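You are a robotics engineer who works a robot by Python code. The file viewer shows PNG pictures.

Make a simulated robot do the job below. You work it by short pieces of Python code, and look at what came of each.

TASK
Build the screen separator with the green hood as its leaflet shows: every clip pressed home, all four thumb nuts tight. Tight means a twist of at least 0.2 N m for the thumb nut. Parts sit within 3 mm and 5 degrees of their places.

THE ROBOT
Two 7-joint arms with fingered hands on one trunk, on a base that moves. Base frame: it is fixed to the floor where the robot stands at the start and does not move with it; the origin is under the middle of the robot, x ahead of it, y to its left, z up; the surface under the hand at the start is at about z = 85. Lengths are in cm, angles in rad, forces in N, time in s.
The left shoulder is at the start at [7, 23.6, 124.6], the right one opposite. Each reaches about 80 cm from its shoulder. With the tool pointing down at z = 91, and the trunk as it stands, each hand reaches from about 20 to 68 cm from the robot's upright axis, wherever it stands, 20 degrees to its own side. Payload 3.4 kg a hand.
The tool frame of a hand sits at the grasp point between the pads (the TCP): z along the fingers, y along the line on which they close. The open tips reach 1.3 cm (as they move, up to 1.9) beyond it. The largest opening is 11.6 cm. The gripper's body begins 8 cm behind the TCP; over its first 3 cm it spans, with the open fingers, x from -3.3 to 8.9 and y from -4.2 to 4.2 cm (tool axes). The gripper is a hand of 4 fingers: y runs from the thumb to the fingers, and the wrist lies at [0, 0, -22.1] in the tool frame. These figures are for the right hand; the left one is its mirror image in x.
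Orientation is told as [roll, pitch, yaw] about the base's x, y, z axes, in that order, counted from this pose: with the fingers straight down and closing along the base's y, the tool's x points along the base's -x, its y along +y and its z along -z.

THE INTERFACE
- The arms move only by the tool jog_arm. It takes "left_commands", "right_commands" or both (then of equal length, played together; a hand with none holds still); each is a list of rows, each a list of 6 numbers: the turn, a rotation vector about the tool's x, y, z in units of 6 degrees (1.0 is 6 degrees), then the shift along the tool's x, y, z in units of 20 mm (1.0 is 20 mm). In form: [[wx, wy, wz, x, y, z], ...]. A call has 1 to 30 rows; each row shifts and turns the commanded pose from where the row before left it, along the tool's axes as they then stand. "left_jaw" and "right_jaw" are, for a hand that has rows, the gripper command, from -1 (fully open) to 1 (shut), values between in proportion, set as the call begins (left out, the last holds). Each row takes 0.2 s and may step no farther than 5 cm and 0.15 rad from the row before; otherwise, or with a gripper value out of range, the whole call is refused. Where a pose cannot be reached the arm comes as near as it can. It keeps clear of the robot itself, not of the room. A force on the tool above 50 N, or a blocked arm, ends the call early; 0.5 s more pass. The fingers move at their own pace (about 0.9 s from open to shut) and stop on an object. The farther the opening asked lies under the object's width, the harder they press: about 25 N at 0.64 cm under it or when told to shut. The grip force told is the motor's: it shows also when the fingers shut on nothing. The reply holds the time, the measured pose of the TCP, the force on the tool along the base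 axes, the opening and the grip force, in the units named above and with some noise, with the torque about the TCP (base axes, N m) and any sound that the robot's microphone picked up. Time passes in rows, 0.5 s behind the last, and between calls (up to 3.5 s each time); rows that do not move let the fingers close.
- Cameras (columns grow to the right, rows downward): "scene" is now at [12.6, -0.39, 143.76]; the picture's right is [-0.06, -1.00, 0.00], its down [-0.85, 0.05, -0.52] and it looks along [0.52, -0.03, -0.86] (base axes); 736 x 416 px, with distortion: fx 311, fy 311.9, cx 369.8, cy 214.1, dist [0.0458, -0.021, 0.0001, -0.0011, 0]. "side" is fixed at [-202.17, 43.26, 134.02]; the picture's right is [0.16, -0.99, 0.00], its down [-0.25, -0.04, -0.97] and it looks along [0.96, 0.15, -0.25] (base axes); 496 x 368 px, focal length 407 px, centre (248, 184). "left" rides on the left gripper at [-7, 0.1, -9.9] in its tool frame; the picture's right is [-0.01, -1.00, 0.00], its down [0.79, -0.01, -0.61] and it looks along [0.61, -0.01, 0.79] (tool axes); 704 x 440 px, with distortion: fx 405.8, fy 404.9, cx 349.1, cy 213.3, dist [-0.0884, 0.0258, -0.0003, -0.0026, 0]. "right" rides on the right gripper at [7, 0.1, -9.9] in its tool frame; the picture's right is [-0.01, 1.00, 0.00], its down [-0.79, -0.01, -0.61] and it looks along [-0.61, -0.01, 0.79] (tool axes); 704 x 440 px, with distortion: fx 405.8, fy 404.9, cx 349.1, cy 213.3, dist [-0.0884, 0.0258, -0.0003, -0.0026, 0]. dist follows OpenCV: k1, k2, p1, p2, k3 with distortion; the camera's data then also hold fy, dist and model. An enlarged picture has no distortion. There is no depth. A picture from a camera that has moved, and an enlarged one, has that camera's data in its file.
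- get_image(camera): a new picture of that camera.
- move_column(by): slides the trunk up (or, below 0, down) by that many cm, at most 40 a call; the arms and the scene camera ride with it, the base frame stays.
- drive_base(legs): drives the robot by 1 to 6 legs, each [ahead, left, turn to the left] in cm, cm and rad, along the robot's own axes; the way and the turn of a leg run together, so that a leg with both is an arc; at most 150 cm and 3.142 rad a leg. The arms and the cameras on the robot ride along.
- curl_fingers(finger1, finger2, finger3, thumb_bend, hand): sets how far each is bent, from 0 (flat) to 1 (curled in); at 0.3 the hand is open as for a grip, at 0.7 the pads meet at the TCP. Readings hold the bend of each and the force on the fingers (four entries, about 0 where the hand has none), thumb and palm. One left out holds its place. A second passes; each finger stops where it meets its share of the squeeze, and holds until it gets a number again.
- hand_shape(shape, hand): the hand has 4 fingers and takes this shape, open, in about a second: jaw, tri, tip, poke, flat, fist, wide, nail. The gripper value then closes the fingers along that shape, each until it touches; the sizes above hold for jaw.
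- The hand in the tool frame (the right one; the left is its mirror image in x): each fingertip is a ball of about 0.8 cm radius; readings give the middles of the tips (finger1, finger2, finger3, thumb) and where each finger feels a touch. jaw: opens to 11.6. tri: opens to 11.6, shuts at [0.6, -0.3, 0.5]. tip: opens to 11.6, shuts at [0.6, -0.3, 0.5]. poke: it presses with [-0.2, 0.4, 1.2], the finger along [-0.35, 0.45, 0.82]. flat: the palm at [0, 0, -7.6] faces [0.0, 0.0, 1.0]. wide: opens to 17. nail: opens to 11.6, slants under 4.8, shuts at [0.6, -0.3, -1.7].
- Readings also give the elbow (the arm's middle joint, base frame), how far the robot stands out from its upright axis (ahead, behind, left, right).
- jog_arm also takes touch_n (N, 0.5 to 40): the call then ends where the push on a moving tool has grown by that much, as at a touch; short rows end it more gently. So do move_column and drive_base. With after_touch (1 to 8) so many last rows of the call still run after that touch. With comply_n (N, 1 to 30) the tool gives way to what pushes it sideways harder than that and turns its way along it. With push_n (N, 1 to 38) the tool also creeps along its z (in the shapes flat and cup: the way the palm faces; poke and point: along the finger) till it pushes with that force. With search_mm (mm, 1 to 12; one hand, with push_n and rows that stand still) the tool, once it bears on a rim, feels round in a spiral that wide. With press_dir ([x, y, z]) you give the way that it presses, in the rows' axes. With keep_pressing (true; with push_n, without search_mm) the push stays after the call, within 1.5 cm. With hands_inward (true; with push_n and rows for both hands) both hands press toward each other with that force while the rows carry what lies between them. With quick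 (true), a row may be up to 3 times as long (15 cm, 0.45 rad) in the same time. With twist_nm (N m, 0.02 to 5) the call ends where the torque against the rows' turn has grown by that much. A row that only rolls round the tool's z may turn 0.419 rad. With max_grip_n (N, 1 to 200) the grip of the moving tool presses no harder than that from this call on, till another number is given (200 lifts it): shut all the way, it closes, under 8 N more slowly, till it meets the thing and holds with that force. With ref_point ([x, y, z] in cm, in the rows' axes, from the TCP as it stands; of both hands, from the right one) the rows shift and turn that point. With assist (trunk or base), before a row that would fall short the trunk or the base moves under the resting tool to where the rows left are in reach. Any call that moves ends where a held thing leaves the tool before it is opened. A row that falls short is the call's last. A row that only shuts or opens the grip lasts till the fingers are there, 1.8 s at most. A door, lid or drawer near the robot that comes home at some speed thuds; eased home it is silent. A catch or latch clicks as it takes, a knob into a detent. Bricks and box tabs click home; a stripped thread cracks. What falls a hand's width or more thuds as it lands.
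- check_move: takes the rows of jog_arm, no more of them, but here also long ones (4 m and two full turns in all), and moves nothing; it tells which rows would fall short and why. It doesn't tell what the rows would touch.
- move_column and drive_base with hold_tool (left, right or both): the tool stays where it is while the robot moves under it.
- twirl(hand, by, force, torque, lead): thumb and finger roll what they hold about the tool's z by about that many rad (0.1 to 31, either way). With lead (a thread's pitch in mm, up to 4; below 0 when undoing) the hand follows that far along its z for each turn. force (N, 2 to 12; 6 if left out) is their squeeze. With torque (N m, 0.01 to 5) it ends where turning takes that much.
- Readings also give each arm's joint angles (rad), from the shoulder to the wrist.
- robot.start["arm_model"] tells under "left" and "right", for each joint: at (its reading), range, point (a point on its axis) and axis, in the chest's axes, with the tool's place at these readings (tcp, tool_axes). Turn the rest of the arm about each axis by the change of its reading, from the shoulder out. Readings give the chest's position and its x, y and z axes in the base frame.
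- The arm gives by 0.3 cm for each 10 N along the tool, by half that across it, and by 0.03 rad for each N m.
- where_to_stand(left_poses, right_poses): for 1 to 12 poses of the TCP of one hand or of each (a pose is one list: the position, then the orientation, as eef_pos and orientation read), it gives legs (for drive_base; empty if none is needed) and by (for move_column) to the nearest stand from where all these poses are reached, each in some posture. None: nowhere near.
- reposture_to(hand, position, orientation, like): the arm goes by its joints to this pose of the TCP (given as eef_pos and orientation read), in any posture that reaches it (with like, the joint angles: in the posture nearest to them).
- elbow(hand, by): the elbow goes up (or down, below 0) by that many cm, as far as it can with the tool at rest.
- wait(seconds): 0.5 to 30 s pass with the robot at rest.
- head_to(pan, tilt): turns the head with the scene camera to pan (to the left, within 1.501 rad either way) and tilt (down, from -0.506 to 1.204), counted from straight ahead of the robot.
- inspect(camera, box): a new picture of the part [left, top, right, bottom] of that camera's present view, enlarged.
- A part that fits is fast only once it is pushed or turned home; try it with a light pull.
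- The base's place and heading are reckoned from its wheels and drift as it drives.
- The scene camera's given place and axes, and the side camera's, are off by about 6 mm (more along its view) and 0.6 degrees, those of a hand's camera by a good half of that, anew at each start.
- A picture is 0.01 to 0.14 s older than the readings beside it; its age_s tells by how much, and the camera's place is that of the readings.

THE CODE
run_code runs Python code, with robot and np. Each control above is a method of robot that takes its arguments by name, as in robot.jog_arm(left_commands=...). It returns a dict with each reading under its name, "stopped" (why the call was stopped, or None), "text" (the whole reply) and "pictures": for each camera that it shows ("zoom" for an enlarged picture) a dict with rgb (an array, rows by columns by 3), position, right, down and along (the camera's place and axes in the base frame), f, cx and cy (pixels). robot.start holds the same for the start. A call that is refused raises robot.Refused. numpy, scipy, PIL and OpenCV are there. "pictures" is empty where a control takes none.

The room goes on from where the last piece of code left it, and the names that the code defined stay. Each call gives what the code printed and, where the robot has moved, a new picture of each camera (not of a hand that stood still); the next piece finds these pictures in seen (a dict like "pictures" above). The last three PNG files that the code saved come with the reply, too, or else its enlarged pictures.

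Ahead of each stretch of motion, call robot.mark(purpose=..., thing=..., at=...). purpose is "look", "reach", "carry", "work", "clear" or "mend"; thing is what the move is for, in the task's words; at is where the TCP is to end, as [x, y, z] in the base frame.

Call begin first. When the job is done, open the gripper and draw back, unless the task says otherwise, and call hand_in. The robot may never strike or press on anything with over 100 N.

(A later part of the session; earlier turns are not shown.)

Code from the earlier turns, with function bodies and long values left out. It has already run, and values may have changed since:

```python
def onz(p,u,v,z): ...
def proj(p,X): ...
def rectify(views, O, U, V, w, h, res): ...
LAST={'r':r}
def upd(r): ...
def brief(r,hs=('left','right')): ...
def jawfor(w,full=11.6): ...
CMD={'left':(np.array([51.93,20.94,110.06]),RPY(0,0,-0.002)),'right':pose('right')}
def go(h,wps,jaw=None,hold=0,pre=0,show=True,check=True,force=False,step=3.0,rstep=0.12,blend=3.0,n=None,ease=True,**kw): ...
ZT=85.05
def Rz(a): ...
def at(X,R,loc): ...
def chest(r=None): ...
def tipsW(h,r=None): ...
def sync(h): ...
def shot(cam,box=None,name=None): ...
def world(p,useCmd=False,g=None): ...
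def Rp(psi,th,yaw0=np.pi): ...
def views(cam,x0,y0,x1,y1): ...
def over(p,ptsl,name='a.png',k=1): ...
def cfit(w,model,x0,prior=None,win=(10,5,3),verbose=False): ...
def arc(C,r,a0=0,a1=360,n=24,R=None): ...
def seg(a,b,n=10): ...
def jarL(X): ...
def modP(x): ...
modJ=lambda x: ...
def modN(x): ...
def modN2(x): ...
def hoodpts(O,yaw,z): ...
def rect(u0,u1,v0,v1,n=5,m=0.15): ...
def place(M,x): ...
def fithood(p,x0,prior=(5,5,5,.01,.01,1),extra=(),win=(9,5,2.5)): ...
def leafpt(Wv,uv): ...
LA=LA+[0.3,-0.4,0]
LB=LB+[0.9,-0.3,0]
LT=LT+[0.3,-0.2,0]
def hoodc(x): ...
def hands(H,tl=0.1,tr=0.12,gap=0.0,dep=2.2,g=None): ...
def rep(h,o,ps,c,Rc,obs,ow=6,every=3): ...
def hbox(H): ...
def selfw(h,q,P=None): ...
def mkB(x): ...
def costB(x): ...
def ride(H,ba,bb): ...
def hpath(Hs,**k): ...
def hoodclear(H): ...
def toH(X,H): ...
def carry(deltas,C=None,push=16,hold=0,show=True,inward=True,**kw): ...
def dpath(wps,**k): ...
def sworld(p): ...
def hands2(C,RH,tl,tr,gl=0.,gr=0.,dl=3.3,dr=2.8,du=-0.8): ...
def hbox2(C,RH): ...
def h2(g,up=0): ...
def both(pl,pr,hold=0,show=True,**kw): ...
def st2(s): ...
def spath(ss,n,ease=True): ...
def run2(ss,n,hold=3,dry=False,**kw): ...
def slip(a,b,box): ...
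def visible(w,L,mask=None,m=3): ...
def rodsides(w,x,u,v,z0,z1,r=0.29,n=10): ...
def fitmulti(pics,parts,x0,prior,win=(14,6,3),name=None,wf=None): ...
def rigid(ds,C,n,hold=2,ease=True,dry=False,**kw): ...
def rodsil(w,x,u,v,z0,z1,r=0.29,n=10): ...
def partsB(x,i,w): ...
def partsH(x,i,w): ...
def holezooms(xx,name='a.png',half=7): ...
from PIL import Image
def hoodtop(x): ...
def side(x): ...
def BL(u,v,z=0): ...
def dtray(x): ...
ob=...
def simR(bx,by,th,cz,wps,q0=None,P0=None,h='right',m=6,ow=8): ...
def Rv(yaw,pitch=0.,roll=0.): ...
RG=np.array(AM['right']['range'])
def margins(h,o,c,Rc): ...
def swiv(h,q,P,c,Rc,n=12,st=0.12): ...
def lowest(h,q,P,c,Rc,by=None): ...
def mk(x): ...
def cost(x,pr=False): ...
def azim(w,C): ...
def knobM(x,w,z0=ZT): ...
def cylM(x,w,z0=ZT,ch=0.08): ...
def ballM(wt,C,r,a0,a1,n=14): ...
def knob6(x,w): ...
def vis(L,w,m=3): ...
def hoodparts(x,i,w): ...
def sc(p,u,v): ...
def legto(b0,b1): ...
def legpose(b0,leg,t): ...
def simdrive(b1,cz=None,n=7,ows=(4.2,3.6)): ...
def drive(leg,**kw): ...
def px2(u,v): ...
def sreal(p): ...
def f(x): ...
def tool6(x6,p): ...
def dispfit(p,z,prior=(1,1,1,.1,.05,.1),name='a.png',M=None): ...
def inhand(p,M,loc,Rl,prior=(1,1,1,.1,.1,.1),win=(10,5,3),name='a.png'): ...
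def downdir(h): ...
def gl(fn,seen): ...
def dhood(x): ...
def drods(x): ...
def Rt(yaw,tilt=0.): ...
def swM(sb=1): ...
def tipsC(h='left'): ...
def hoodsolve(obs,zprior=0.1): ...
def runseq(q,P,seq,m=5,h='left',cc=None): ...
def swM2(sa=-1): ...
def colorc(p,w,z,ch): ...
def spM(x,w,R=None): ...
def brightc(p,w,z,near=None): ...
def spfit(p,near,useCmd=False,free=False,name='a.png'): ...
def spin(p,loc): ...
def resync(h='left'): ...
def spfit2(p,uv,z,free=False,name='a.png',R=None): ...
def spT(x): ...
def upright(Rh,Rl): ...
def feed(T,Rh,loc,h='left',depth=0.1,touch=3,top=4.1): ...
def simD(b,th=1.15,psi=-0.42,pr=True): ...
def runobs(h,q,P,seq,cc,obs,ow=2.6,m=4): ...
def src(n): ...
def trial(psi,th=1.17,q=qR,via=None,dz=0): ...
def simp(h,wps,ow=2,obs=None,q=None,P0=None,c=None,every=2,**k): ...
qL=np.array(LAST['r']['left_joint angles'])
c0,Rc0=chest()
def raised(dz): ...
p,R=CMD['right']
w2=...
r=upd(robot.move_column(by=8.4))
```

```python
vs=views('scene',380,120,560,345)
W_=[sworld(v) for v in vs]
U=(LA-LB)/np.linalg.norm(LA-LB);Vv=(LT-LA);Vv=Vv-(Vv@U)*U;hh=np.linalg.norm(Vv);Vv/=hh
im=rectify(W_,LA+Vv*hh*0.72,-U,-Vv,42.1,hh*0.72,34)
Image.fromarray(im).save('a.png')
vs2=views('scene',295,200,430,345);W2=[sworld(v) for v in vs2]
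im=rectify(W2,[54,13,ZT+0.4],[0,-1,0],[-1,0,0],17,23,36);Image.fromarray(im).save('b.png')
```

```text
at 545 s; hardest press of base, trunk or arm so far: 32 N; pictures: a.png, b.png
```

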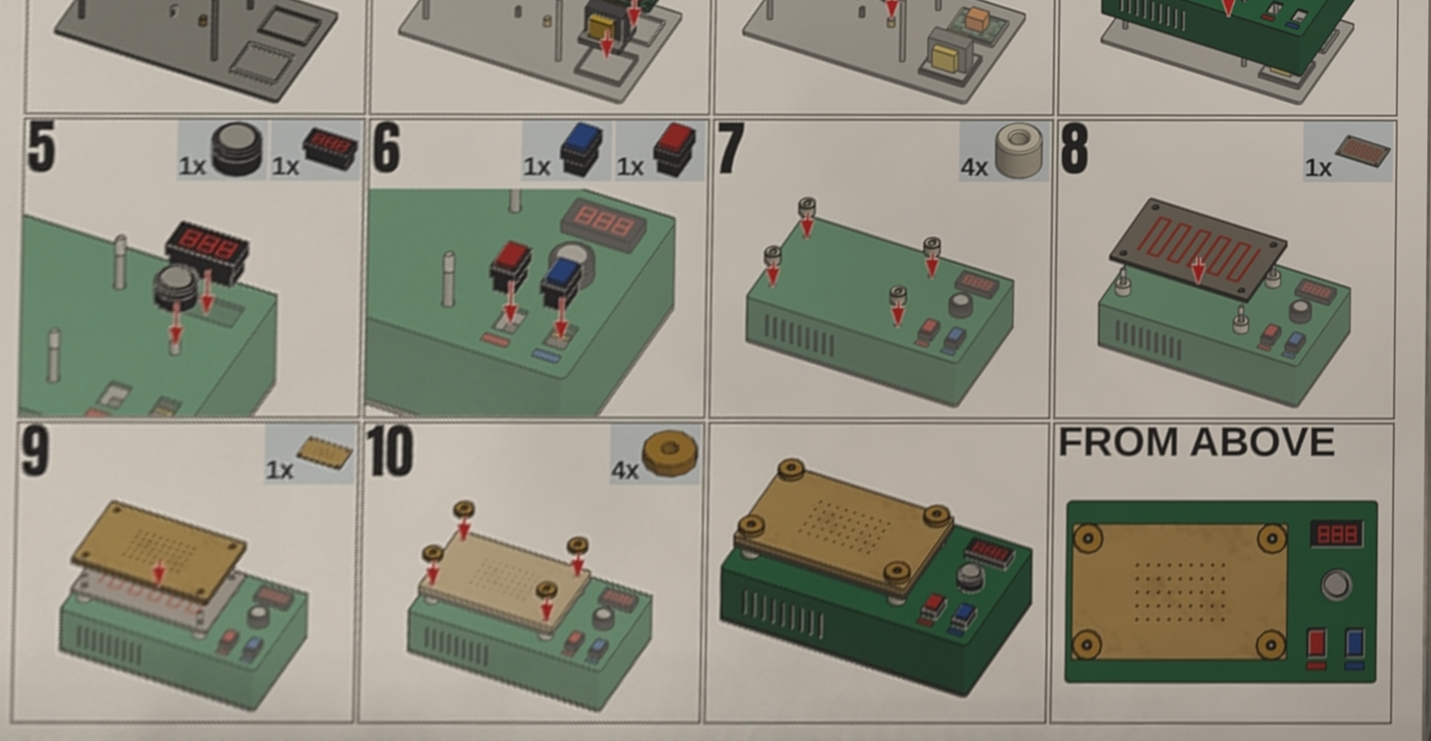

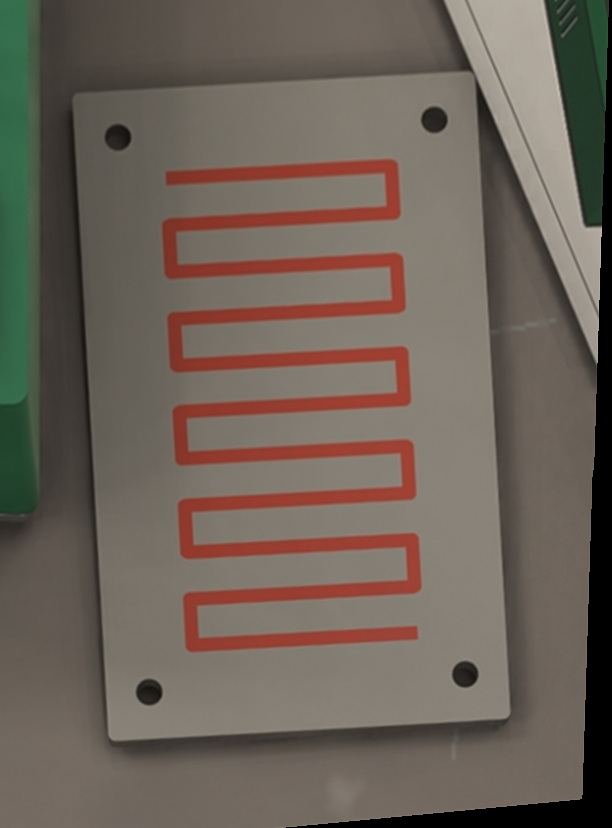

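```python
HC=np.array([42.73,4.90,ZT]);HY=0.0558
def HL(s,v,z=0,C=None,Y=None): 
    C=HC if C is None else C;Y=HY if Y is None else Y
    return C+Rz(Y)@np.array([s,v,z],float)
RH=Rt(HY,-0.15);PUSH=np.array([1.9,0,0.5])
wp=[(np.array([48,13,102.]),Rt(-0.05,-0.1)),at(HL(10.4,-0.3,10),RH,PUSH),at(HL(10.4,-0.3,2.2),RH,PUSH)]
q,P=simp('left',wp,ow=1.6,step=3.0,every=1)
q,P=simp('left',[at(HL(10.4,-0.3,0.95),RH,PUSH),at(HL(0,-0.3,0.95),RH,PUSH),at([23.3,4.3,86.0],Rt(0.0,-0.15),PUSH)],ow=1.6,q=q,P0=P,obs={k:ob[k] for k in('leaf','hood','tray','box')})
```

```text
0 [ 38.1  25.8 103.9] [ 1.2   1.07 -1.53  1.95 -1.85  1.36 -0.8 ] el [ 21.  50. 133.] [21.4 15.1 38.5] lim 0.57 
1 [ 39.8  23.7 103.6] [ 1.2   0.98 -1.53  1.87 -1.87  1.37 -0.74] el [ 22.  48. 132.] [21.6 14.4 38.5] lim 0.64 
2 [ 41.4  21.5 103.2] [ 1.21  0.89 -1.53  1.79 -1.88  1.37 -0.69] el [ 24.  46. 132.] [21.8 13.6 38.5] lim 0.64 
3 [ 43.1  19.3 102.9] [ 1.21  0.79 -1.52  1.7  -1.9   1.37 -0.65] el [ 25.  44. 131.] [21.6 12.8 38.3] lim 0.64 
4 [ 44.8  17.1 102.6] [ 1.22  0.7  -1.52  1.6  -1.91  1.36 -0.62] el [ 26.  42. 131.] [21.4 12.  38.1] lim 0.65 
5 [ 46.5  15.  102.3] [ 1.22  0.6  -1.52  1.49 -1.92  1.35 -0.59] el [ 27.  40. 130.] [21.2 11.1 37.7] lim 0.65 
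6 [ 48.1  12.9 101.6] [ 1.22  0.51 -1.52  1.36 -1.93  1.34 -0.58] el [ 28.  37. 130.] [21.1 10.1 37.3] lim 0.67 rods:4.4tip
7 [ 49.7  11.1 100.5] [ 1.21  0.4  -1.52  1.21 -1.95  1.31 -0.59] el [ 29.  34. 129.] [21.   9.1 36.6] lim 0.7 rods:3.5tip
8 [51.3  9.3 99. ] [ 1.2   0.28 -1.52  1.03 -1.95  1.27 -0.62] el [ 29.  31. 129.] [21.   7.9 35.7] lim 0.69 rods:3.8tip
9 [52.9  7.5 97.6] [ 1.19  0.14 -1.52  0.79 -1.95  1.22 -0.68] el [ 28.  27. 128.] [20.9  6.5 34.5] lim 0.54 
10 [54.2  6.1 96. ] [ 1.17 -0.06 -1.51  0.44 -1.93  1.15 -0.81] el [ 27.  22. 128.] [20.6  4.6 32.6] lim 0.34 hood:4.4tip
11 [54.8  5.4 93.8] [ 1.14 -0.24 -1.49  0.1  -1.9   1.06 -0.95] el [ 27.  23. 127.] [19.4  2.9 30.4] lim 0.06 hood:3.3j2 rods:4.2knu
12 [54.9  5.3 91.1] [ 1.11 -0.18 -1.55  0.21 -1.89  1.04 -0.88] el [ 28.  27. 127.] [19.2  3.1 30.5] lim 0.17 hood:1.8j2 rods:3.2knu
13 [54.9  5.3 89. ] [ 1.11 -0.3  -1.44 -0.01 -1.89  1.04 -0.96] el [ 20.   9. 132.] [18.5  2.4 29.5] lim -0.05 hood:2.5j2 rods:3.7knu
14 [54.9  5.3 88. ] [ 1.05 -0.53 -1.45 -0.47 -1.83  0.89 -1.23] el [ 26.  23. 125.] [14.7  0.3 26. ] lim -0.51 hood:-0.8j2 rods:0.1knu bench:1.6tip knob:3.4knu table:2.3tip
0 [54.3  5.2 87.1] [ 0.28  0.49  0.18 -0.5  -0.72  0.3  -0.38] el [-15.  13. 150.] [20.8  9.3 27.9] lim -0.53 box:0.5wri
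2 [48.7  4.9 86.8] [ 2.18 -1.09  7.34 -2.17 -5.42  0.78  0.25] el [  1.  57. 136.] [-5.  -4.6 19.8] lim -4.77 
4 [42.9  4.7 86.8] [ 10.3  -10.04   9.41  -3.9   -9.24 -10.16  11.15] el [  4.   5. 126.] [15.  11.7 36.5] lim -9.64 
6 [37.1  4.5 86.8] [  1.54  -5.07   7.14  -2.41 -12.45 -12.4   19.28] el [  7.  57. 132.] [ 2.7 17.1 37.9] lim -16.28 
8 [31.2  4.4 86.8] [  0.72  -6.19   7.94  -1.08 -11.93 -11.41  18.62] el [ 21.  33. 118.] [11.7  5.5 29.1] lim -15.62 
10 [26.1  4.3 86.8] [  0.65  -6.17   7.88  -1.22 -12.02 -11.36  18.74] el [ 20.  34. 117.] [10.2  5.6 28.3] lim -15.74 
11 [25.1  4.3 86.8] [  0.64  -6.17   7.87  -1.24 -12.04 -11.35  18.77] el [ 20.  34. 117.] [ 9.9  5.6 28.2] lim -15.77
at 545 s; hardest press of base, trunk or arm so far: 32 N; pictures: none, as the robot has not moved
```

```python
for tl in(-0.5,-0.65):
    RH=Rt(HY,tl)
    wp=[(np.array([48,13,101.]),Rt(-0.05,tl*0.7)),at(HL(10.2,-0.3,9),RH,PUSH),at(HL(10.4,-0.3,2.2),RH,PUSH)]
    q,P=simp('left',wp,ow=1.6,step=3.0,every=2)
    q,P=simp('left',[at(HL(10.4,-0.3,0.9),RH,PUSH),at(HL(0,-0.3,0.9),RH,PUSH),at([23.3,4.3,85.95],Rt(0.0,tl),PUSH)],ow=1.6,q=q,P0=P,obs={k:ob[k] for k in('leaf','hood','tray','box')},every=3)
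```

```text
0 [ 38.1  25.8 103.8] [ 1.19  1.08 -1.54  1.97 -1.88  1.35 -0.78] el [ 21.  50. 133.] [21.2 15.2 38.5] lim 0.55 
2 [ 41.6  21.3 102.8] [ 1.19  0.93 -1.54  1.87 -2.    1.3  -0.62] el [ 23.  47. 131.] [20.9 13.9 38.4] lim 0.64 
4 [ 45.   16.9 101.8] [ 1.17  0.76 -1.55  1.75 -2.14  1.26 -0.46] el [ 25.  44. 130.] [20.5 12.4 38. ] lim 0.73 
6 [ 48.4  12.5 100.4] [ 1.16  0.58 -1.56  1.57 -2.27  1.22 -0.34] el [ 27.  39. 129.] [19.6 10.7 37.1] lim 0.6 rods:2.8tip
8 [51.6  8.6 97.8] [ 1.13  0.37 -1.58  1.31 -2.37  1.15 -0.27] el [ 28.  34. 127.] [19.   8.5 35.6] lim 0.49 hood:4.1tip rods:3.2j2
10 [54.1  5.6 94.4] [ 1.08  0.16 -1.6   0.97 -2.44  1.03 -0.26] el [ 27.  28. 125.] [18.4  6.1 33.4] lim 0.43 hood:3.5j2 rods:4.3knu
12 [54.5  5.3 89.6] [ 1.    0.01 -1.62  0.66 -2.44  0.87 -0.31] el [ 25.  24. 124.] [17.5  4.  31. ] lim 0.41 leaf:3.5j2 hood:1.3knu bench:1.8tip table:2.4tip
13 [54.6  5.3 88.6] [ 0.98 -0.04 -1.62  0.57 -2.44  0.83 -0.34] el [ 25.  23. 123.] [17.3  3.4 30.3] lim 0.36 leaf:3.0j2 hood:1.3knu bench:0.8tip table:1.4tip
0 [53.9  5.2 87.6] [ 0.97 -0.05 -1.63  0.55 -2.45  0.81 -0.32] el [ 24.  23. 123.] [17.   3.1 29.9] lim 0.35 leaf:2.7j2 hood:1.1knu
3 [45.5  4.8 87.3] [ 0.93  0.18 -1.72  1.13 -2.64  1.05  0.03] el [ 25.  29. 122.] [15.   5.3 31.4] lim 0.22 hood:1.7knu
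6 [36.7  4.5 87.3] [ 0.87  0.26 -1.79  1.45 -2.78  1.23  0.23] el [ 24.  31. 120.] [12.5  5.9 31.2] lim 0.08 hood:3.4knu
9 [27.9  4.4 87.3] [ 0.79  0.27 -1.87  1.66 -2.91  1.39  0.38] el [ 22.  32. 119.] [ 9.8  5.5 29.8] lim -0.05 
11 [24.7  4.3 87.3] [ 0.76  0.26 -1.9   1.71 -2.95  1.45  0.42] el [ 21.  32. 118.] [ 8.9  5.1 29. ] lim -0.09 
0 [ 38.1  25.8 103.8] [ 1.19  1.09 -1.54  1.97 -1.89  1.34 -0.78] el [ 20.  51. 133.] [21.2 15.2 38.5] lim 0.54 
2 [ 41.5  21.4 102.8] [ 1.18  0.95 -1.55  1.91 -2.05  1.28 -0.58] el [ 23.  48. 131.] [20.4 14.1 38.4] lim 0.6 
4 [ 45.   16.9 101.8] [ 1.16  0.79 -1.56  1.81 -2.24  1.24 -0.4 ] el [ 25.  44. 130.] [19.9 12.7 37.9] lim 0.62 
6 [ 48.3  12.6 100.5] [ 1.13  0.61 -1.58  1.65 -2.42  1.21 -0.24] el [ 26.  40. 128.] [19.1 10.9 37. ] lim 0.44 rods:2.7tip
8 [51.5  8.6 97.9] [ 1.09  0.41 -1.6   1.4  -2.57  1.15 -0.14] el [ 27.  35. 126.] [18.1  8.7 35.4] lim 0.3 hood:4.0tip rods:3.1j2
10 [53.9  5.6 94.5] [ 1.04  0.2  -1.63  1.09 -2.67  1.05 -0.07] el [ 27.  29. 124.] [17.3  6.2 33.2] lim 0.19 hood:3.4j2 rods:4.1knu
12 [54.3  5.2 89.8] [ 0.97  0.07 -1.65  0.81 -2.71  0.9  -0.06] el [ 25.  26. 123.] [16.6  4.3 31. ] lim 0.15 leaf:3.6j2 hood:1.4knu bench:1.8tip table:2.4tip
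13 [54.3  5.2 88.8] [ 0.95  0.03 -1.66  0.74 -2.72  0.86 -0.07] el [ 25.  25. 122.] [16.4  3.8 30.4] lim 0.14 leaf:3.1j2 hood:1.4knu bench:0.8tip table:1.4tip
0 [53.7  5.2 87.8] [ 0.93  0.02 -1.67  0.72 -2.74  0.85 -0.05] el [ 24.  25. 122.] [16.1  3.5 30. ] lim 0.13 leaf:2.8j2 hood:1.2knu
3 [45.3  4.8 87.5] [ 0.88  0.18 -1.73  1.18 -2.89  1.1   0.18] el [ 24.  29. 120.] [13.9  4.9 30.5] lim -0.03 hood:1.8knu
6 [36.5  4.5 87.5] [ 0.8   0.25 -1.8   1.47 -3.01  1.3   0.32] el [ 22.  31. 119.] [11.4  5.3 29.9] lim -0.15 hood:4.1knu
9 [27.7  4.4 87.5] [ 0.71  0.25 -1.88  1.64 -3.12  1.47  0.43] el [ 20.  32. 117.] [ 8.9  4.7 28.1] lim -0.26 
11 [24.5  4.3 87.5] [ 0.67  0.24 -1.92  1.68 -3.16  1.54  0.46] el [ 20.  31. 116.] [ 8.1  4.3 27.2] lim -0.3
at 545 s; hardest press of base, trunk or arm so far: 32 N; pictures: none, as the robot has not moved
```

```python
RH=Rt(HY,-0.5)
robot.mark(purpose='reach',thing='heater plate',at=[54.6,5.3,87.4])
wp=[(np.array([48,13,101.5]),Rt(-0.05,-0.35)),at(HL(10.2,-0.3,9),RH,PUSH),at(HL(10.4,-0.3,2.2),RH,PUSH)]
r=go('left',wp,jaw=jawfor(1.6),step=3.0,hold=1,max_grip_n=40)
print(r['left_fingertips']);print(tipsW('left'))
pH=shot('left')
```

```text
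t 549.2 stopped: None | base [-6.85, 8.18, -0.161] chest z 138.44
  left pos [54.71, 5.4, 88.59] ori [0.004, -0.495, 0.048] F [0.1, 0.1, -0.6] M [-0.02, -0.04, -0.01] open 1.62 grip 0.1
    q [0.984, -0.002, -1.613, 0.635, -2.457, 0.857, -0.312] elbow [25.8, 24.11, 122.96] ff [0.1, 0.0, 0.0, 0.2, 0.1, 0.0]
  >> left joints allow a turn about the tool's z of: [2.793, -3.491]
  >> hardest press of base, trunk or arm so far: 32 N
  >> stops so far: 4
    cmd [54.56  5.26 88.6 ] meas-cmd [-0.11  0.11 -0.01] [0.19 0.3  0.14]
[[-1.96, 1.63, 0.42], [1.82, 1.58, 0.44], [1.89, -1.61, 0.55], [-1.85, -1.55, 0.52]]
[[56.27  7.11 89.16]
 [52.96  6.87 87.34]
 [53.14  3.69 87.2 ]
 [56.4   3.93 89.01]]
at 549 s; hardest press of base, trunk or arm so far: 32 N; pictures: scene, left, side
```

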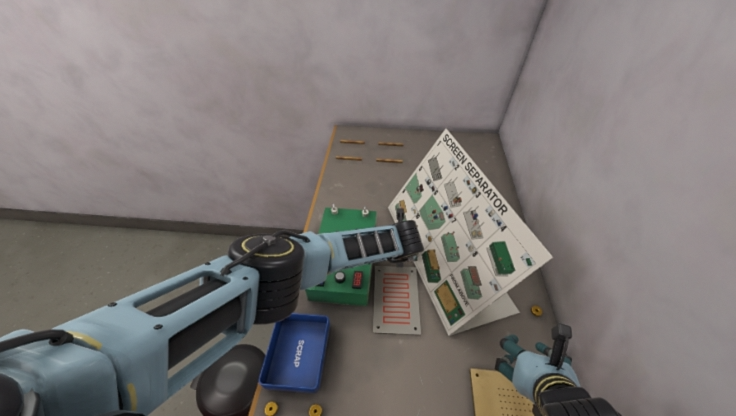

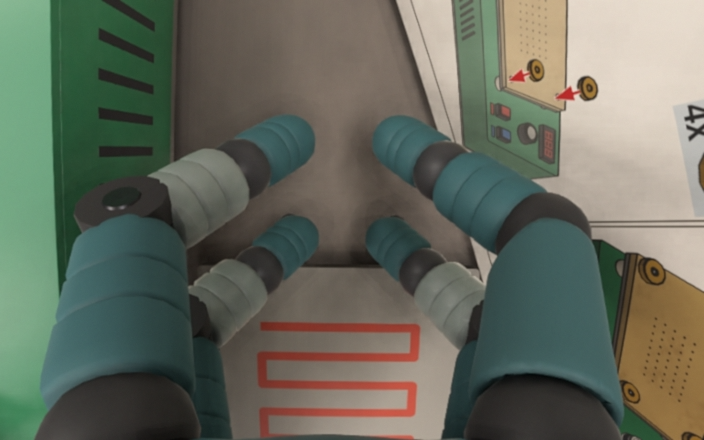

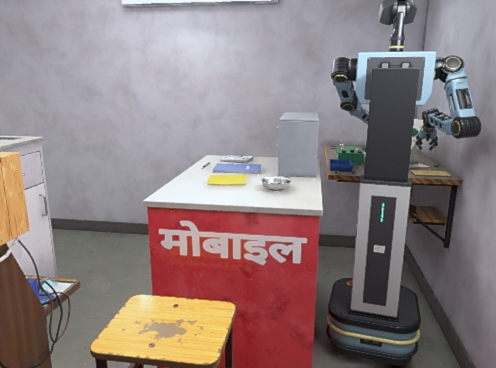

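```python
w=world(pH)
print(onz(w,310,267,ZT+0.4),onz(w,378,267,ZT+0.4),onz(w,478,267,ZT+0.4))
r=go('left',[at(HL(10.25,-0.3,0.6),RH,PUSH)],n=8,ease=False,touch_n=2.5)
print(tipsW('left'))
```

```text
[51.4   6.5  85.45] [51.59  3.85 85.45] [51.85 -0.1  85.45]
t 551.3 stopped: stopped in row 8 (left hand): the force on the tool changed by as much as was asked; the commanded pose now lies on the row's line, as far along as the tool got | base [-6.85, 8.18, -0.161] chest z 138.43
  left pos [54.7, 5.47, 87.34] ori [0.004, -0.496, 0.046] F [-0.1, 0.3, 1.3] M [-0.01, 0.02, 0.02] open 1.64 grip 0.0
    q [0.963, -0.054, -1.613, 0.531, -2.447, 0.806, -0.344] elbow [24.72, 22.71, 122.91] ff [0.1, 0.0, 0.2, 0.0, 0.0, 0.1]
  >> left joints allow a turn about the tool's z of: [2.793, -3.491]
  >> hardest press of base, trunk or arm so far: 32 N
  >> stops so far: 4
  >> stopped in row 8 (left hand): the force on the tool changed by as much as was asked; the commanded pose now lies on the row's line, as far along as the tool got
[[56.26  7.17 87.91]
 [52.95  6.94 86.09]
 [53.    3.73 86.14]
 [56.39  4.   87.76]]
at 551 s; hardest press of base, trunk or arm so far: 32 N; pictures: scene, left, side
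```

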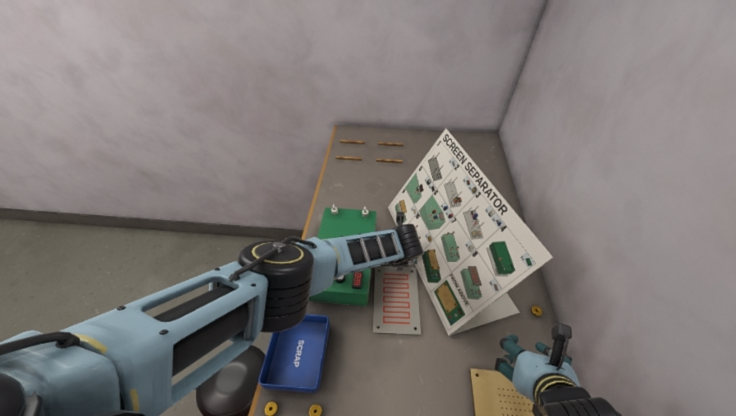

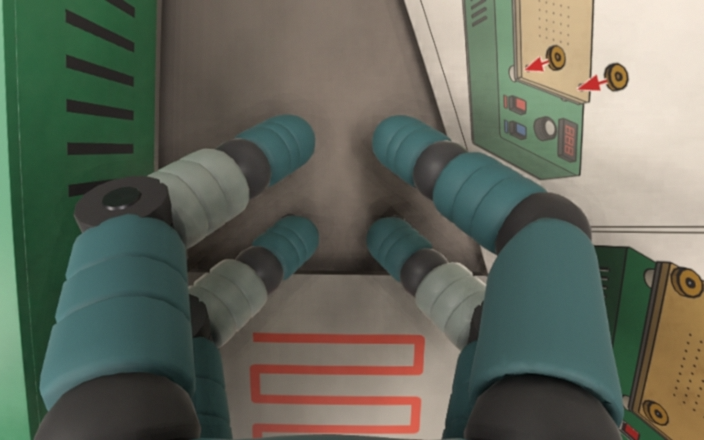

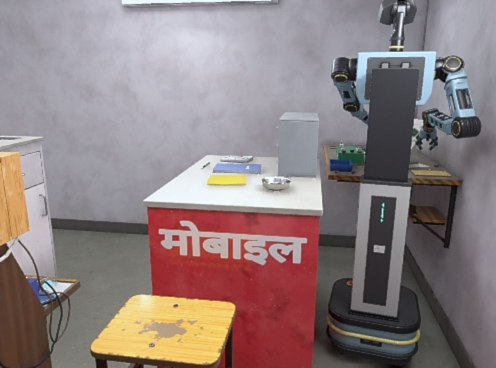

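```python
robot.mark(purpose='carry',thing='heater plate',at=[25.0,4.3,87.0])
p,R=CMD['left'];t0=p+R@PUSH;print(t0)
wp=[at([39,t0[1]-0.75,t0[2]],Rt(HY,-0.4),PUSH),at([25.3,4.2,t0[2]],Rt(0.0,-0.2),PUSH)]
r=go('left',wp,n=26,push_n=3,press_dir=[float(v) for v in Rt(0,-0.35).T@[0,0,-1.]])
print(tipsW('left'))
pH=shot('left')
```

```text
[53.    5.27 85.95]
t 557.1 stopped: None | base [-6.85, 8.18, -0.161] chest z 138.44
  left pos [27.4, 4.44, 87.0] ori [0.002, -0.197, -0.008] F [1.8, 0.7, 1.9] M [-0.04, 0.01, 0.02] open 1.61 grip 0.1
    q [0.813, 0.316, -1.735, 1.63, -2.552, 1.3, 0.141] elbow [23.53, 33.37, 119.39] ff [0.1, 0.3, 2.4, 0.0, 0.0, 0.0]
  >> left_touch: [-, -, [2.29, -1.8, 1.12], -]
  >> left joints allow a turn about the tool's z of: [3.665, -3.142]
  >> hardest press of base, trunk or arm so far: 32 N
  >> stops so far: 4
[[29.14  5.81 86.97]
 [25.27  5.77 86.21]
 [25.37  2.62 86.14]
 [29.06  2.63 86.85]]
at 557 s; hardest press of base, trunk or arm so far: 32 N; pictures: scene, left, side
```

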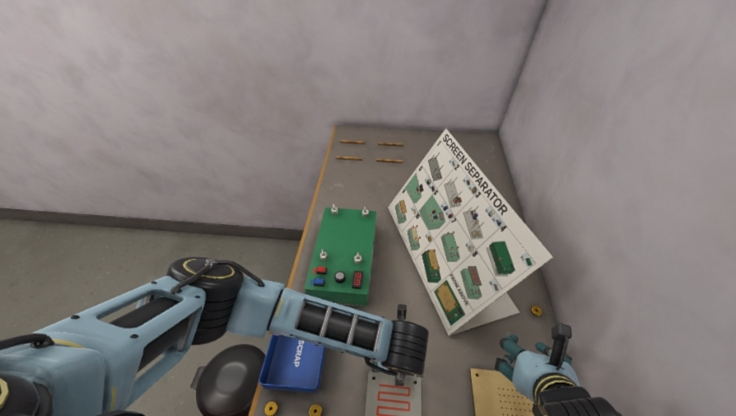

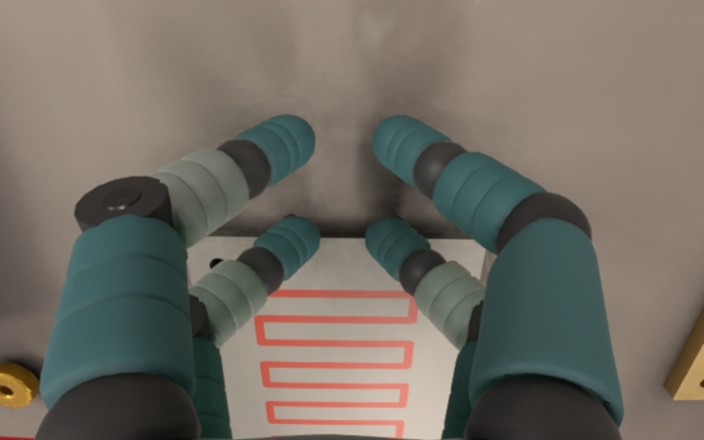

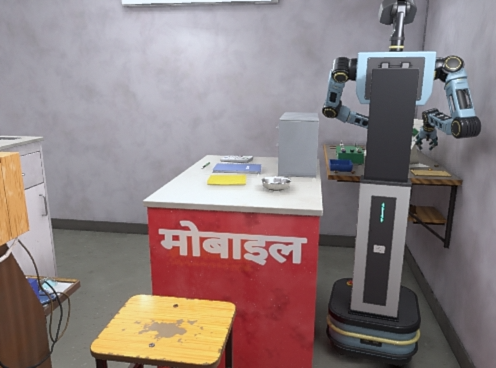

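```python
robot.mark(purpose='look',thing='heater plate',at=[27.4,4.4,87.0])
r=upd(robot.head_to(pan=0.15,tilt=1.18))
vs=views('scene',200,180,620,416);W_=[sworld(v) for v in vs]
im=rectify(W_,[32,24,ZT],[0,-1,0],[-1,0,0],42,28,24);Image.fromarray(im).save('a.png')
w=world(pH)
print('far edge',onz(w,200,236.5,ZT+.4),onz(w,342,237,ZT+.4),onz(w,470,238.5,ZT+.4))
```

```text
far edge [25.01  9.38 85.45] [25.07  4.22 85.45] [25.07 -0.42 85.45]
at 558 s; hardest press of base, trunk or arm so far: 32 N; pictures: scene, side, a.png
```

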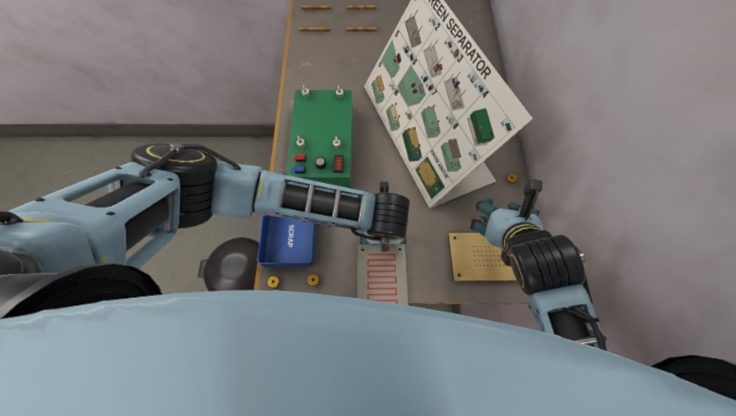

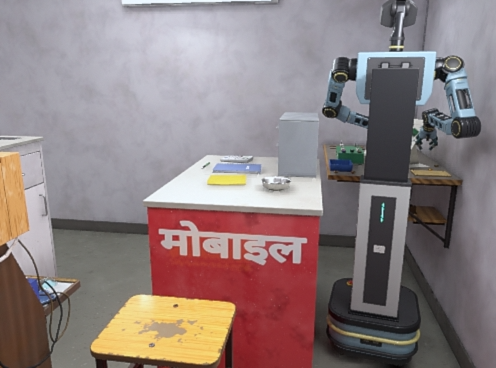

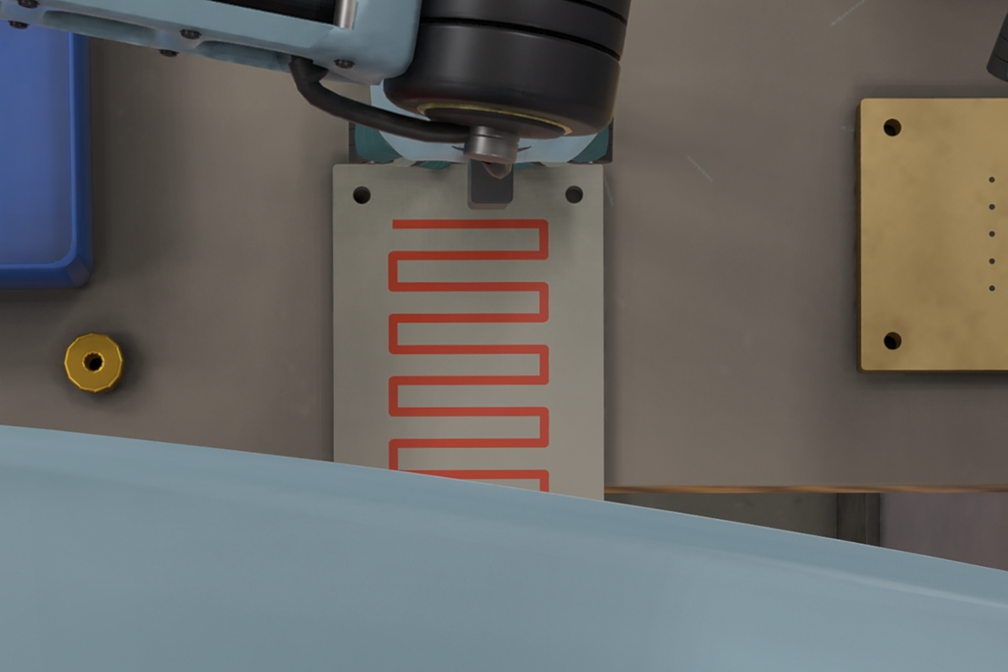

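```python
robot.mark(purpose='carry',thing='heater plate',at=[24.6,4.4,87.0])
p,R=CMD['left']
r=go('left',[(p+[-2.8,0,0],R)],n=6,push_n=3,press_dir=downdir('left'),show=False)
print(r['stopped'],tipsW('left'))
pH=shot('left');w=world(pH)
ps=shot('scene',[320,220,450,320],'a.png')
```

```text
None [[26.41  5.7  86.93]
 [22.52  5.66 86.18]
 [22.62  2.52 86.05]
 [26.32  2.52 86.81]]
at 560 s; hardest press of base, trunk or arm so far: 32 N; pictures: scene, left, side, a.png
```

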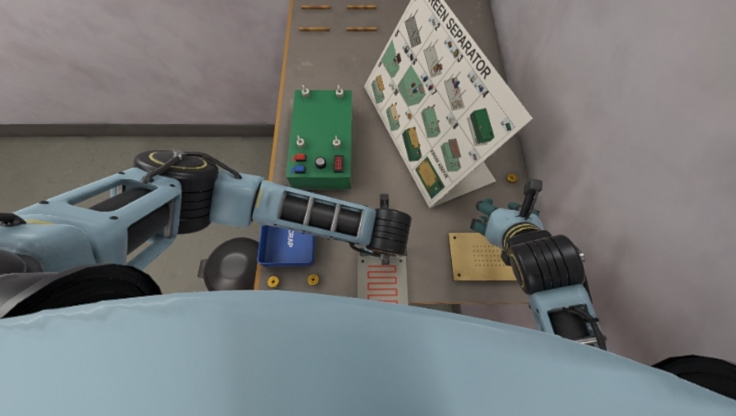

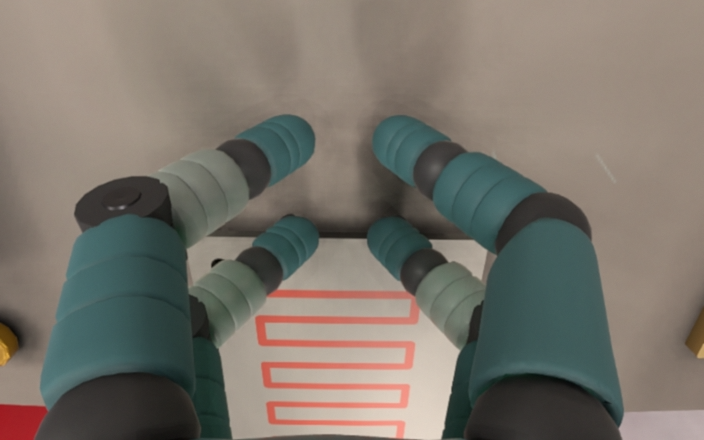

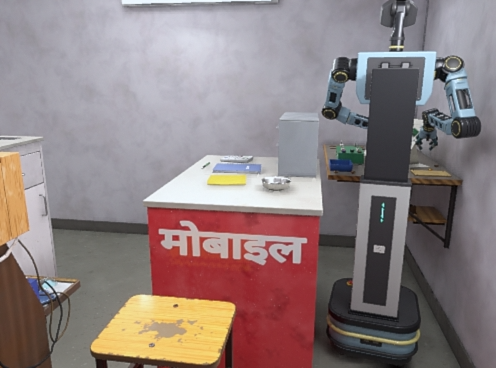

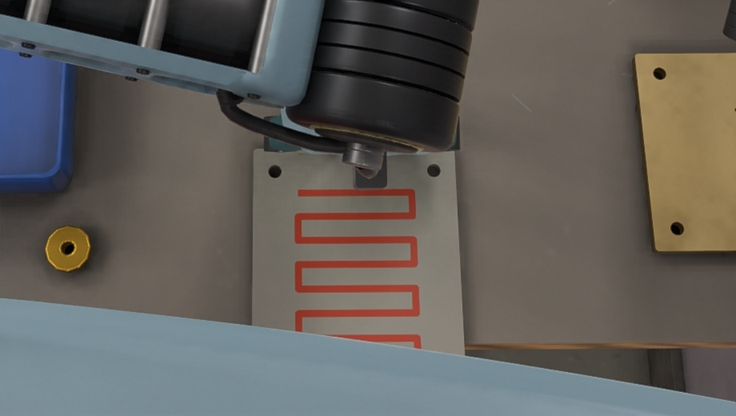

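```python
robot.mark(purpose='reach',thing='heater plate',at=[8.9,4.5,85.7])
p,R=CMD['left']
wp=[(p+[0.2,0,3.0],R),(np.array([9.3,4.5,89.5]),Rv(0.0))]
simp('left',wp,ow=11.6,blend=2.0)
r=go('left',wp,jaw=-1,blend=2.0,step=2.6)
r=upd(robot.hand_shape(shape='wide',hand='left'));brief(r,('left',));print(r['left_fingertips'],r['left_bend'])
pH=shot('left')
```

```text
0 [24.4  4.2 88.4] [ 0.81  0.32 -1.74  1.72 -2.57  1.37  0.2 ] el [ 23.  33. 119.] [10.5  6.3 30.7] lim 0.29 bench:1.1tip table:1.7tip
2 [20.5  4.3 89.8] [ 0.78  0.33 -1.75  1.83 -2.55  1.43  0.25] el [ 22.  33. 119.] [ 9.2  6.3 30.5] lim 0.31 bench:2.5tip table:3.2tip
4 [15.1  4.4 89.6] [ 0.72  0.32 -1.78  1.9  -2.56  1.47  0.32] el [ 21.  33. 118.] [ 7.4  5.8 29.2] lim 0.3 bench:2.5tip table:3.2tip
6 [10.3  4.5 89.5] [ 0.66  0.3  -1.81  1.93 -2.58  1.49  0.38] el [ 20.  33. 117.] [ 6.   5.2 27.9] lim 0.29 bench:2.6tip table:3.2tip
7 [ 9.3  4.5 89.5] [ 0.65  0.3  -1.82  1.94 -2.58  1.49  0.39] el [ 19.  33. 116.] [ 5.8  5.1 27.6] lim 0.28 bench:2.7tip table:3.3tip
t 562.9 stopped: None | base [-6.85, 8.18, -0.161] chest z 138.4
  left pos [9.65, 4.95, 89.49] ori [-0.001, -0.005, -0.006] F [0.1, -0.2, -0.5] M [0.05, 0.03, -0.03] open 11.54 grip 0.1
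    q [0.649, 0.302, -1.829, 1.95, -2.59, 1.496, 0.4] elbow [20.01, 33.35, 116.4] ff [0.1, 0.0, 0.1, 0.0, 0.0, 0.0]
  >> left joints allow a turn about the tool's z of: [4.189, -2.793]
  >> hardest press of base, trunk or arm so far: 32 N
  >> stops so far: 4
    cmd [ 9.3  4.5 89.5] meas-cmd [ 0.09  0.05 -0.01] [-0.06 -0.29  0.13]
t 563.8 stopped: None | base [-6.85, 8.18, -0.161] chest z 138.4
  left pos [9.67, 4.92, 89.49] ori [-0.001, -0.005, -0.006] F [-0.3, 0.2, 0.0] M [-0.03, -0.04, -0.02] open 16.97 grip 0.1
    q [0.651, 0.302, -1.829, 1.948, -2.59, 1.496, 0.4] elbow [20.01, 33.35, 116.4] ff [0.1, 0.0, 0.1, 0.1, 0.0, 0.1]
  >> hardest press of base, trunk or arm so far: 32 N
  >> stops so far: 4
[[-1.87, 9.4, -1.32], [1.86, 9.27, -1.25], [1.9, -9.41, -1.26], [-1.96, -9.42, -1.3]] [0.0, 0.0, 0.0, 0.0]
at 564 s; hardest press of base, trunk or arm so far: 32 N; pictures: scene, left, side
```

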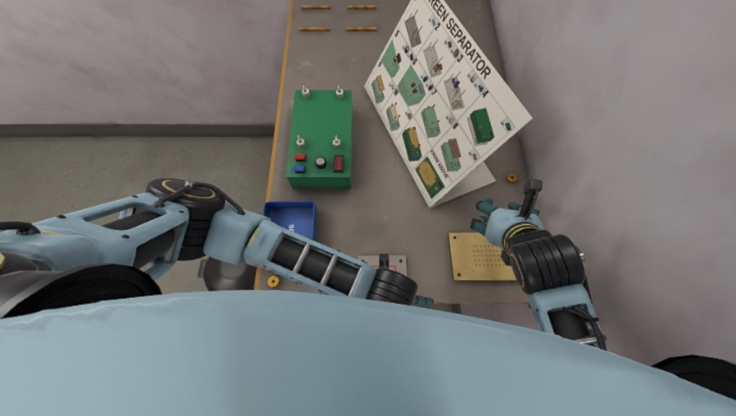

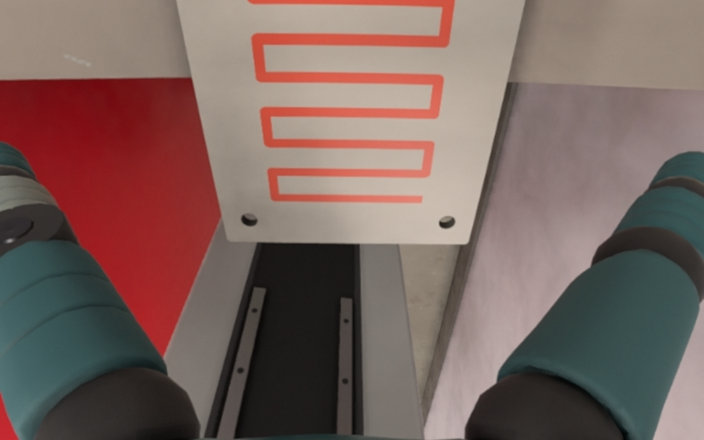

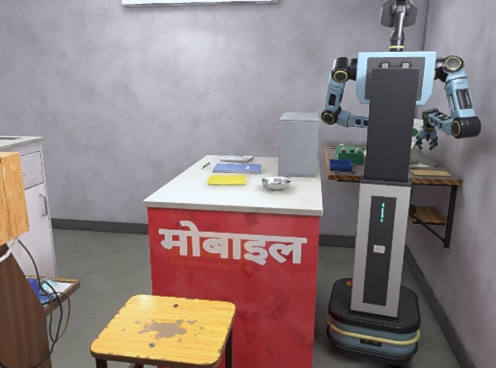

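```python
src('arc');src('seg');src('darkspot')
def plM(smax=-1.0):
    return [seg([-9,-5.2,0],[-9,5.2,0],16),seg([-8.6,5.6,0],[smax,5.6,0],16),seg([-8.6,-5.6,0],[smax,-5.6,0],16),arc(np.array([-7.7,4.4,0]),0.36,0,345,16),arc(np.array([-7.7,-4.4,0]),0.36,0,345,16)]
w=world(pH,useCmd=True)
print(onz(w,249.5,219.5,ZT+.4),onz(w,447,222,ZT+.4),'edge',onz(w,100,79,ZT),onz(w,180,77.5,ZT),onz(w,520,82,ZT),onz(w,650,88,ZT))
M=plM(1.0)
x,e,n=cfit(w,lambda x:place(M,x),[13.3,4.4,ZT+.4,0,0,0],prior=np.array([1,1,1,.02,.02,.1]),win=(10,5,3,2));print(x,e,n)
over(pH,[proj(w,L) for L in place(M,x)],'a.png',k=2)
```

```text
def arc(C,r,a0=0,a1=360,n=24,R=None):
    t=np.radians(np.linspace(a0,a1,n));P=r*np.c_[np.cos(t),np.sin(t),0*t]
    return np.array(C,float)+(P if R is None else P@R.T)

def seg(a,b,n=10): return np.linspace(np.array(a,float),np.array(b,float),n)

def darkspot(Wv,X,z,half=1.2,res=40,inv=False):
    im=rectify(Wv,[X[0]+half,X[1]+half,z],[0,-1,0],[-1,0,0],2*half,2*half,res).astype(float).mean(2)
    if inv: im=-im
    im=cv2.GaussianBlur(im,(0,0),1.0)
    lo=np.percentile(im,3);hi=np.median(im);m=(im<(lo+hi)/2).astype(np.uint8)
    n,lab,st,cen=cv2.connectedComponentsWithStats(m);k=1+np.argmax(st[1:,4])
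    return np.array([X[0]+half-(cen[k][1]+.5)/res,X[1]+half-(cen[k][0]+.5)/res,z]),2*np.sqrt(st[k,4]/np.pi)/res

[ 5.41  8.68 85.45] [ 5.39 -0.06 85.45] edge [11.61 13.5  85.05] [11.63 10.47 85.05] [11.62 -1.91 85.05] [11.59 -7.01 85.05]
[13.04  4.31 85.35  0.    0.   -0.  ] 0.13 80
at 564 s; hardest press of base, trunk or arm so far: 32 N; pictures: a.png
```

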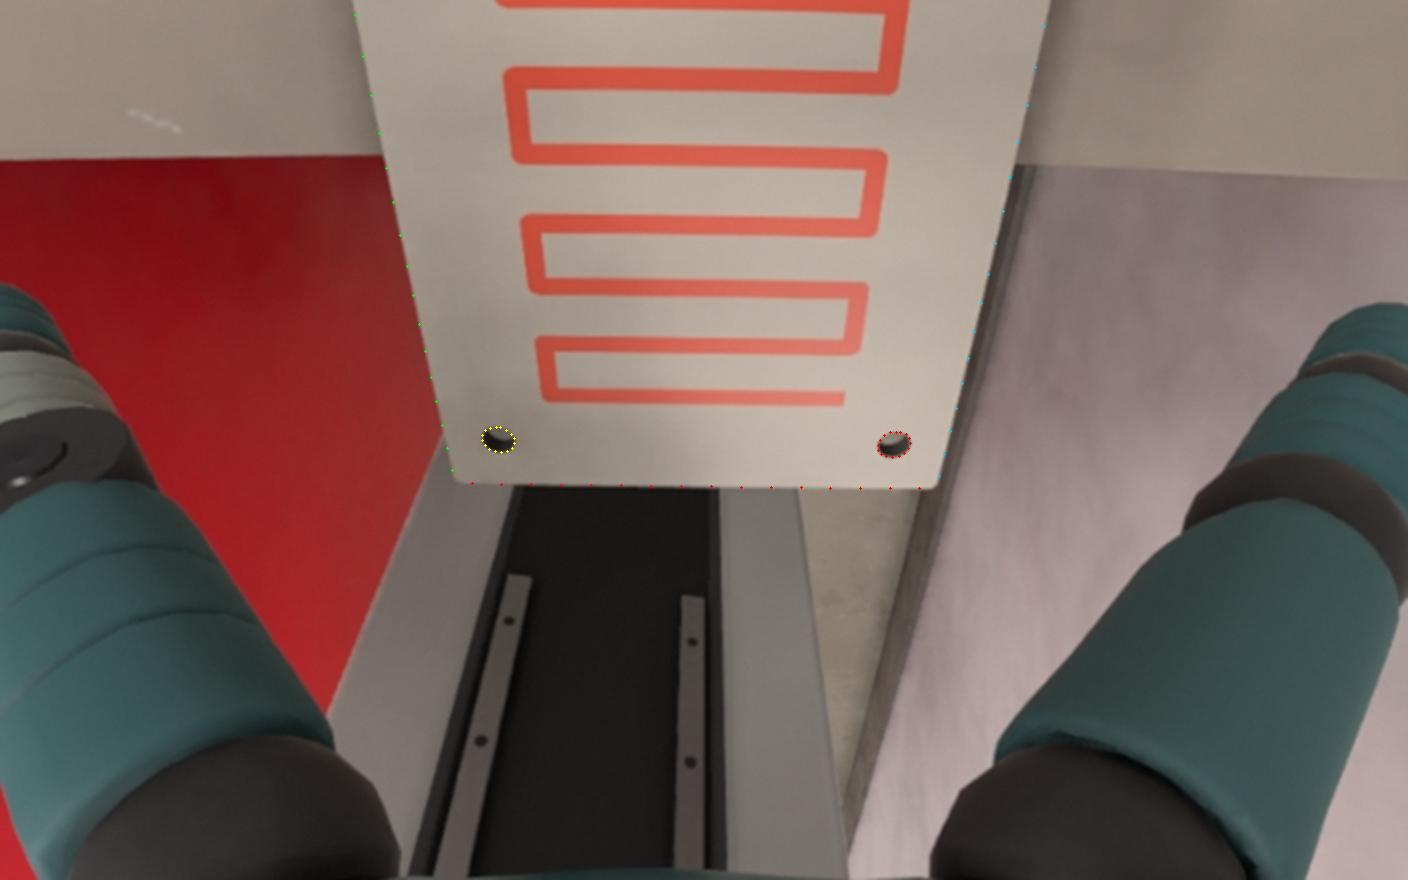

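```python
RG_=Rt(0.0,0.06);HP=np.array([13.04,4.31,85.35])
r=go('left',[at([8.7,4.31,85.35-0.24],RG_,[0,0,0.5])],jaw=jawfor(12.6,17),n=6,hold=1,max_grip_n=20)
print(r['left_fingertips'],r['left_bend']);print(tipsW('left'))
pH=shot('left');w=world(pH,useCmd=True);M=plM(-0.5)
x,e,n=cfit(w,lambda x:place(M,x),np.r_[HP,0,0,0],prior=np.array([1,1,1,.02,.02,.1]),win=(10,5,3,2));print(x,e,n)
print('tips in cmd frame',CMD['left'][0]+np.array(r['left_fingertips'])@CMD['left'][1].T)
over(pH,[proj(w,L) for L in place(M,x)],'a.png',k=2)
```

```text
t 565.5 stopped: None | base [-6.85, 8.18, -0.161] chest z 138.4
  left pos [9.03, 4.9, 85.68] ori [0.003, 0.058, -0.006] F [0.2, 0.0, -0.1] M [0.01, 0.03, 0.03] open 12.77 grip 0.0
    q [0.609, 0.284, -1.84, 1.803, -2.564, 1.37, 0.337] elbow [19.16, 32.95, 115.95] ff [0.0, 0.0, 0.0, 0.0, 0.0, 0.0]
  >> left joints allow a turn about the tool's z of: [4.014, -2.967]
  >> hardest press of base, trunk or arm so far: 32 N
  >> stops so far: 4
    cmd [ 8.73  4.31 85.61] meas-cmd [0.04 0.18 0.07] [ 0.17 -0.11  0.12]
[[-1.85, 7.1, 0.21], [1.9, 7.11, 0.18], [1.85, -7.11, 0.27], [-1.89, -7.12, 0.25]] [0.25, 0.25, 0.25, 0.31]
[[10.59 11.6  85.38]
 [ 6.85 11.6  85.63]
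 [ 6.92 -2.62 85.5 ]
 [10.66 -2.62 85.3 ]]
[13.09  4.16 85.38  0.    0.   -0.  ] 0.16 80
tips in cmd frame [[10.56 11.41 85.29]
 [ 6.82 11.42 85.54]
 [ 6.87 -2.8  85.45]
 [10.6  -2.81 85.25]]
at 565 s; hardest press of base, trunk or arm so far: 32 N; pictures: scene, left, side, a.png
```

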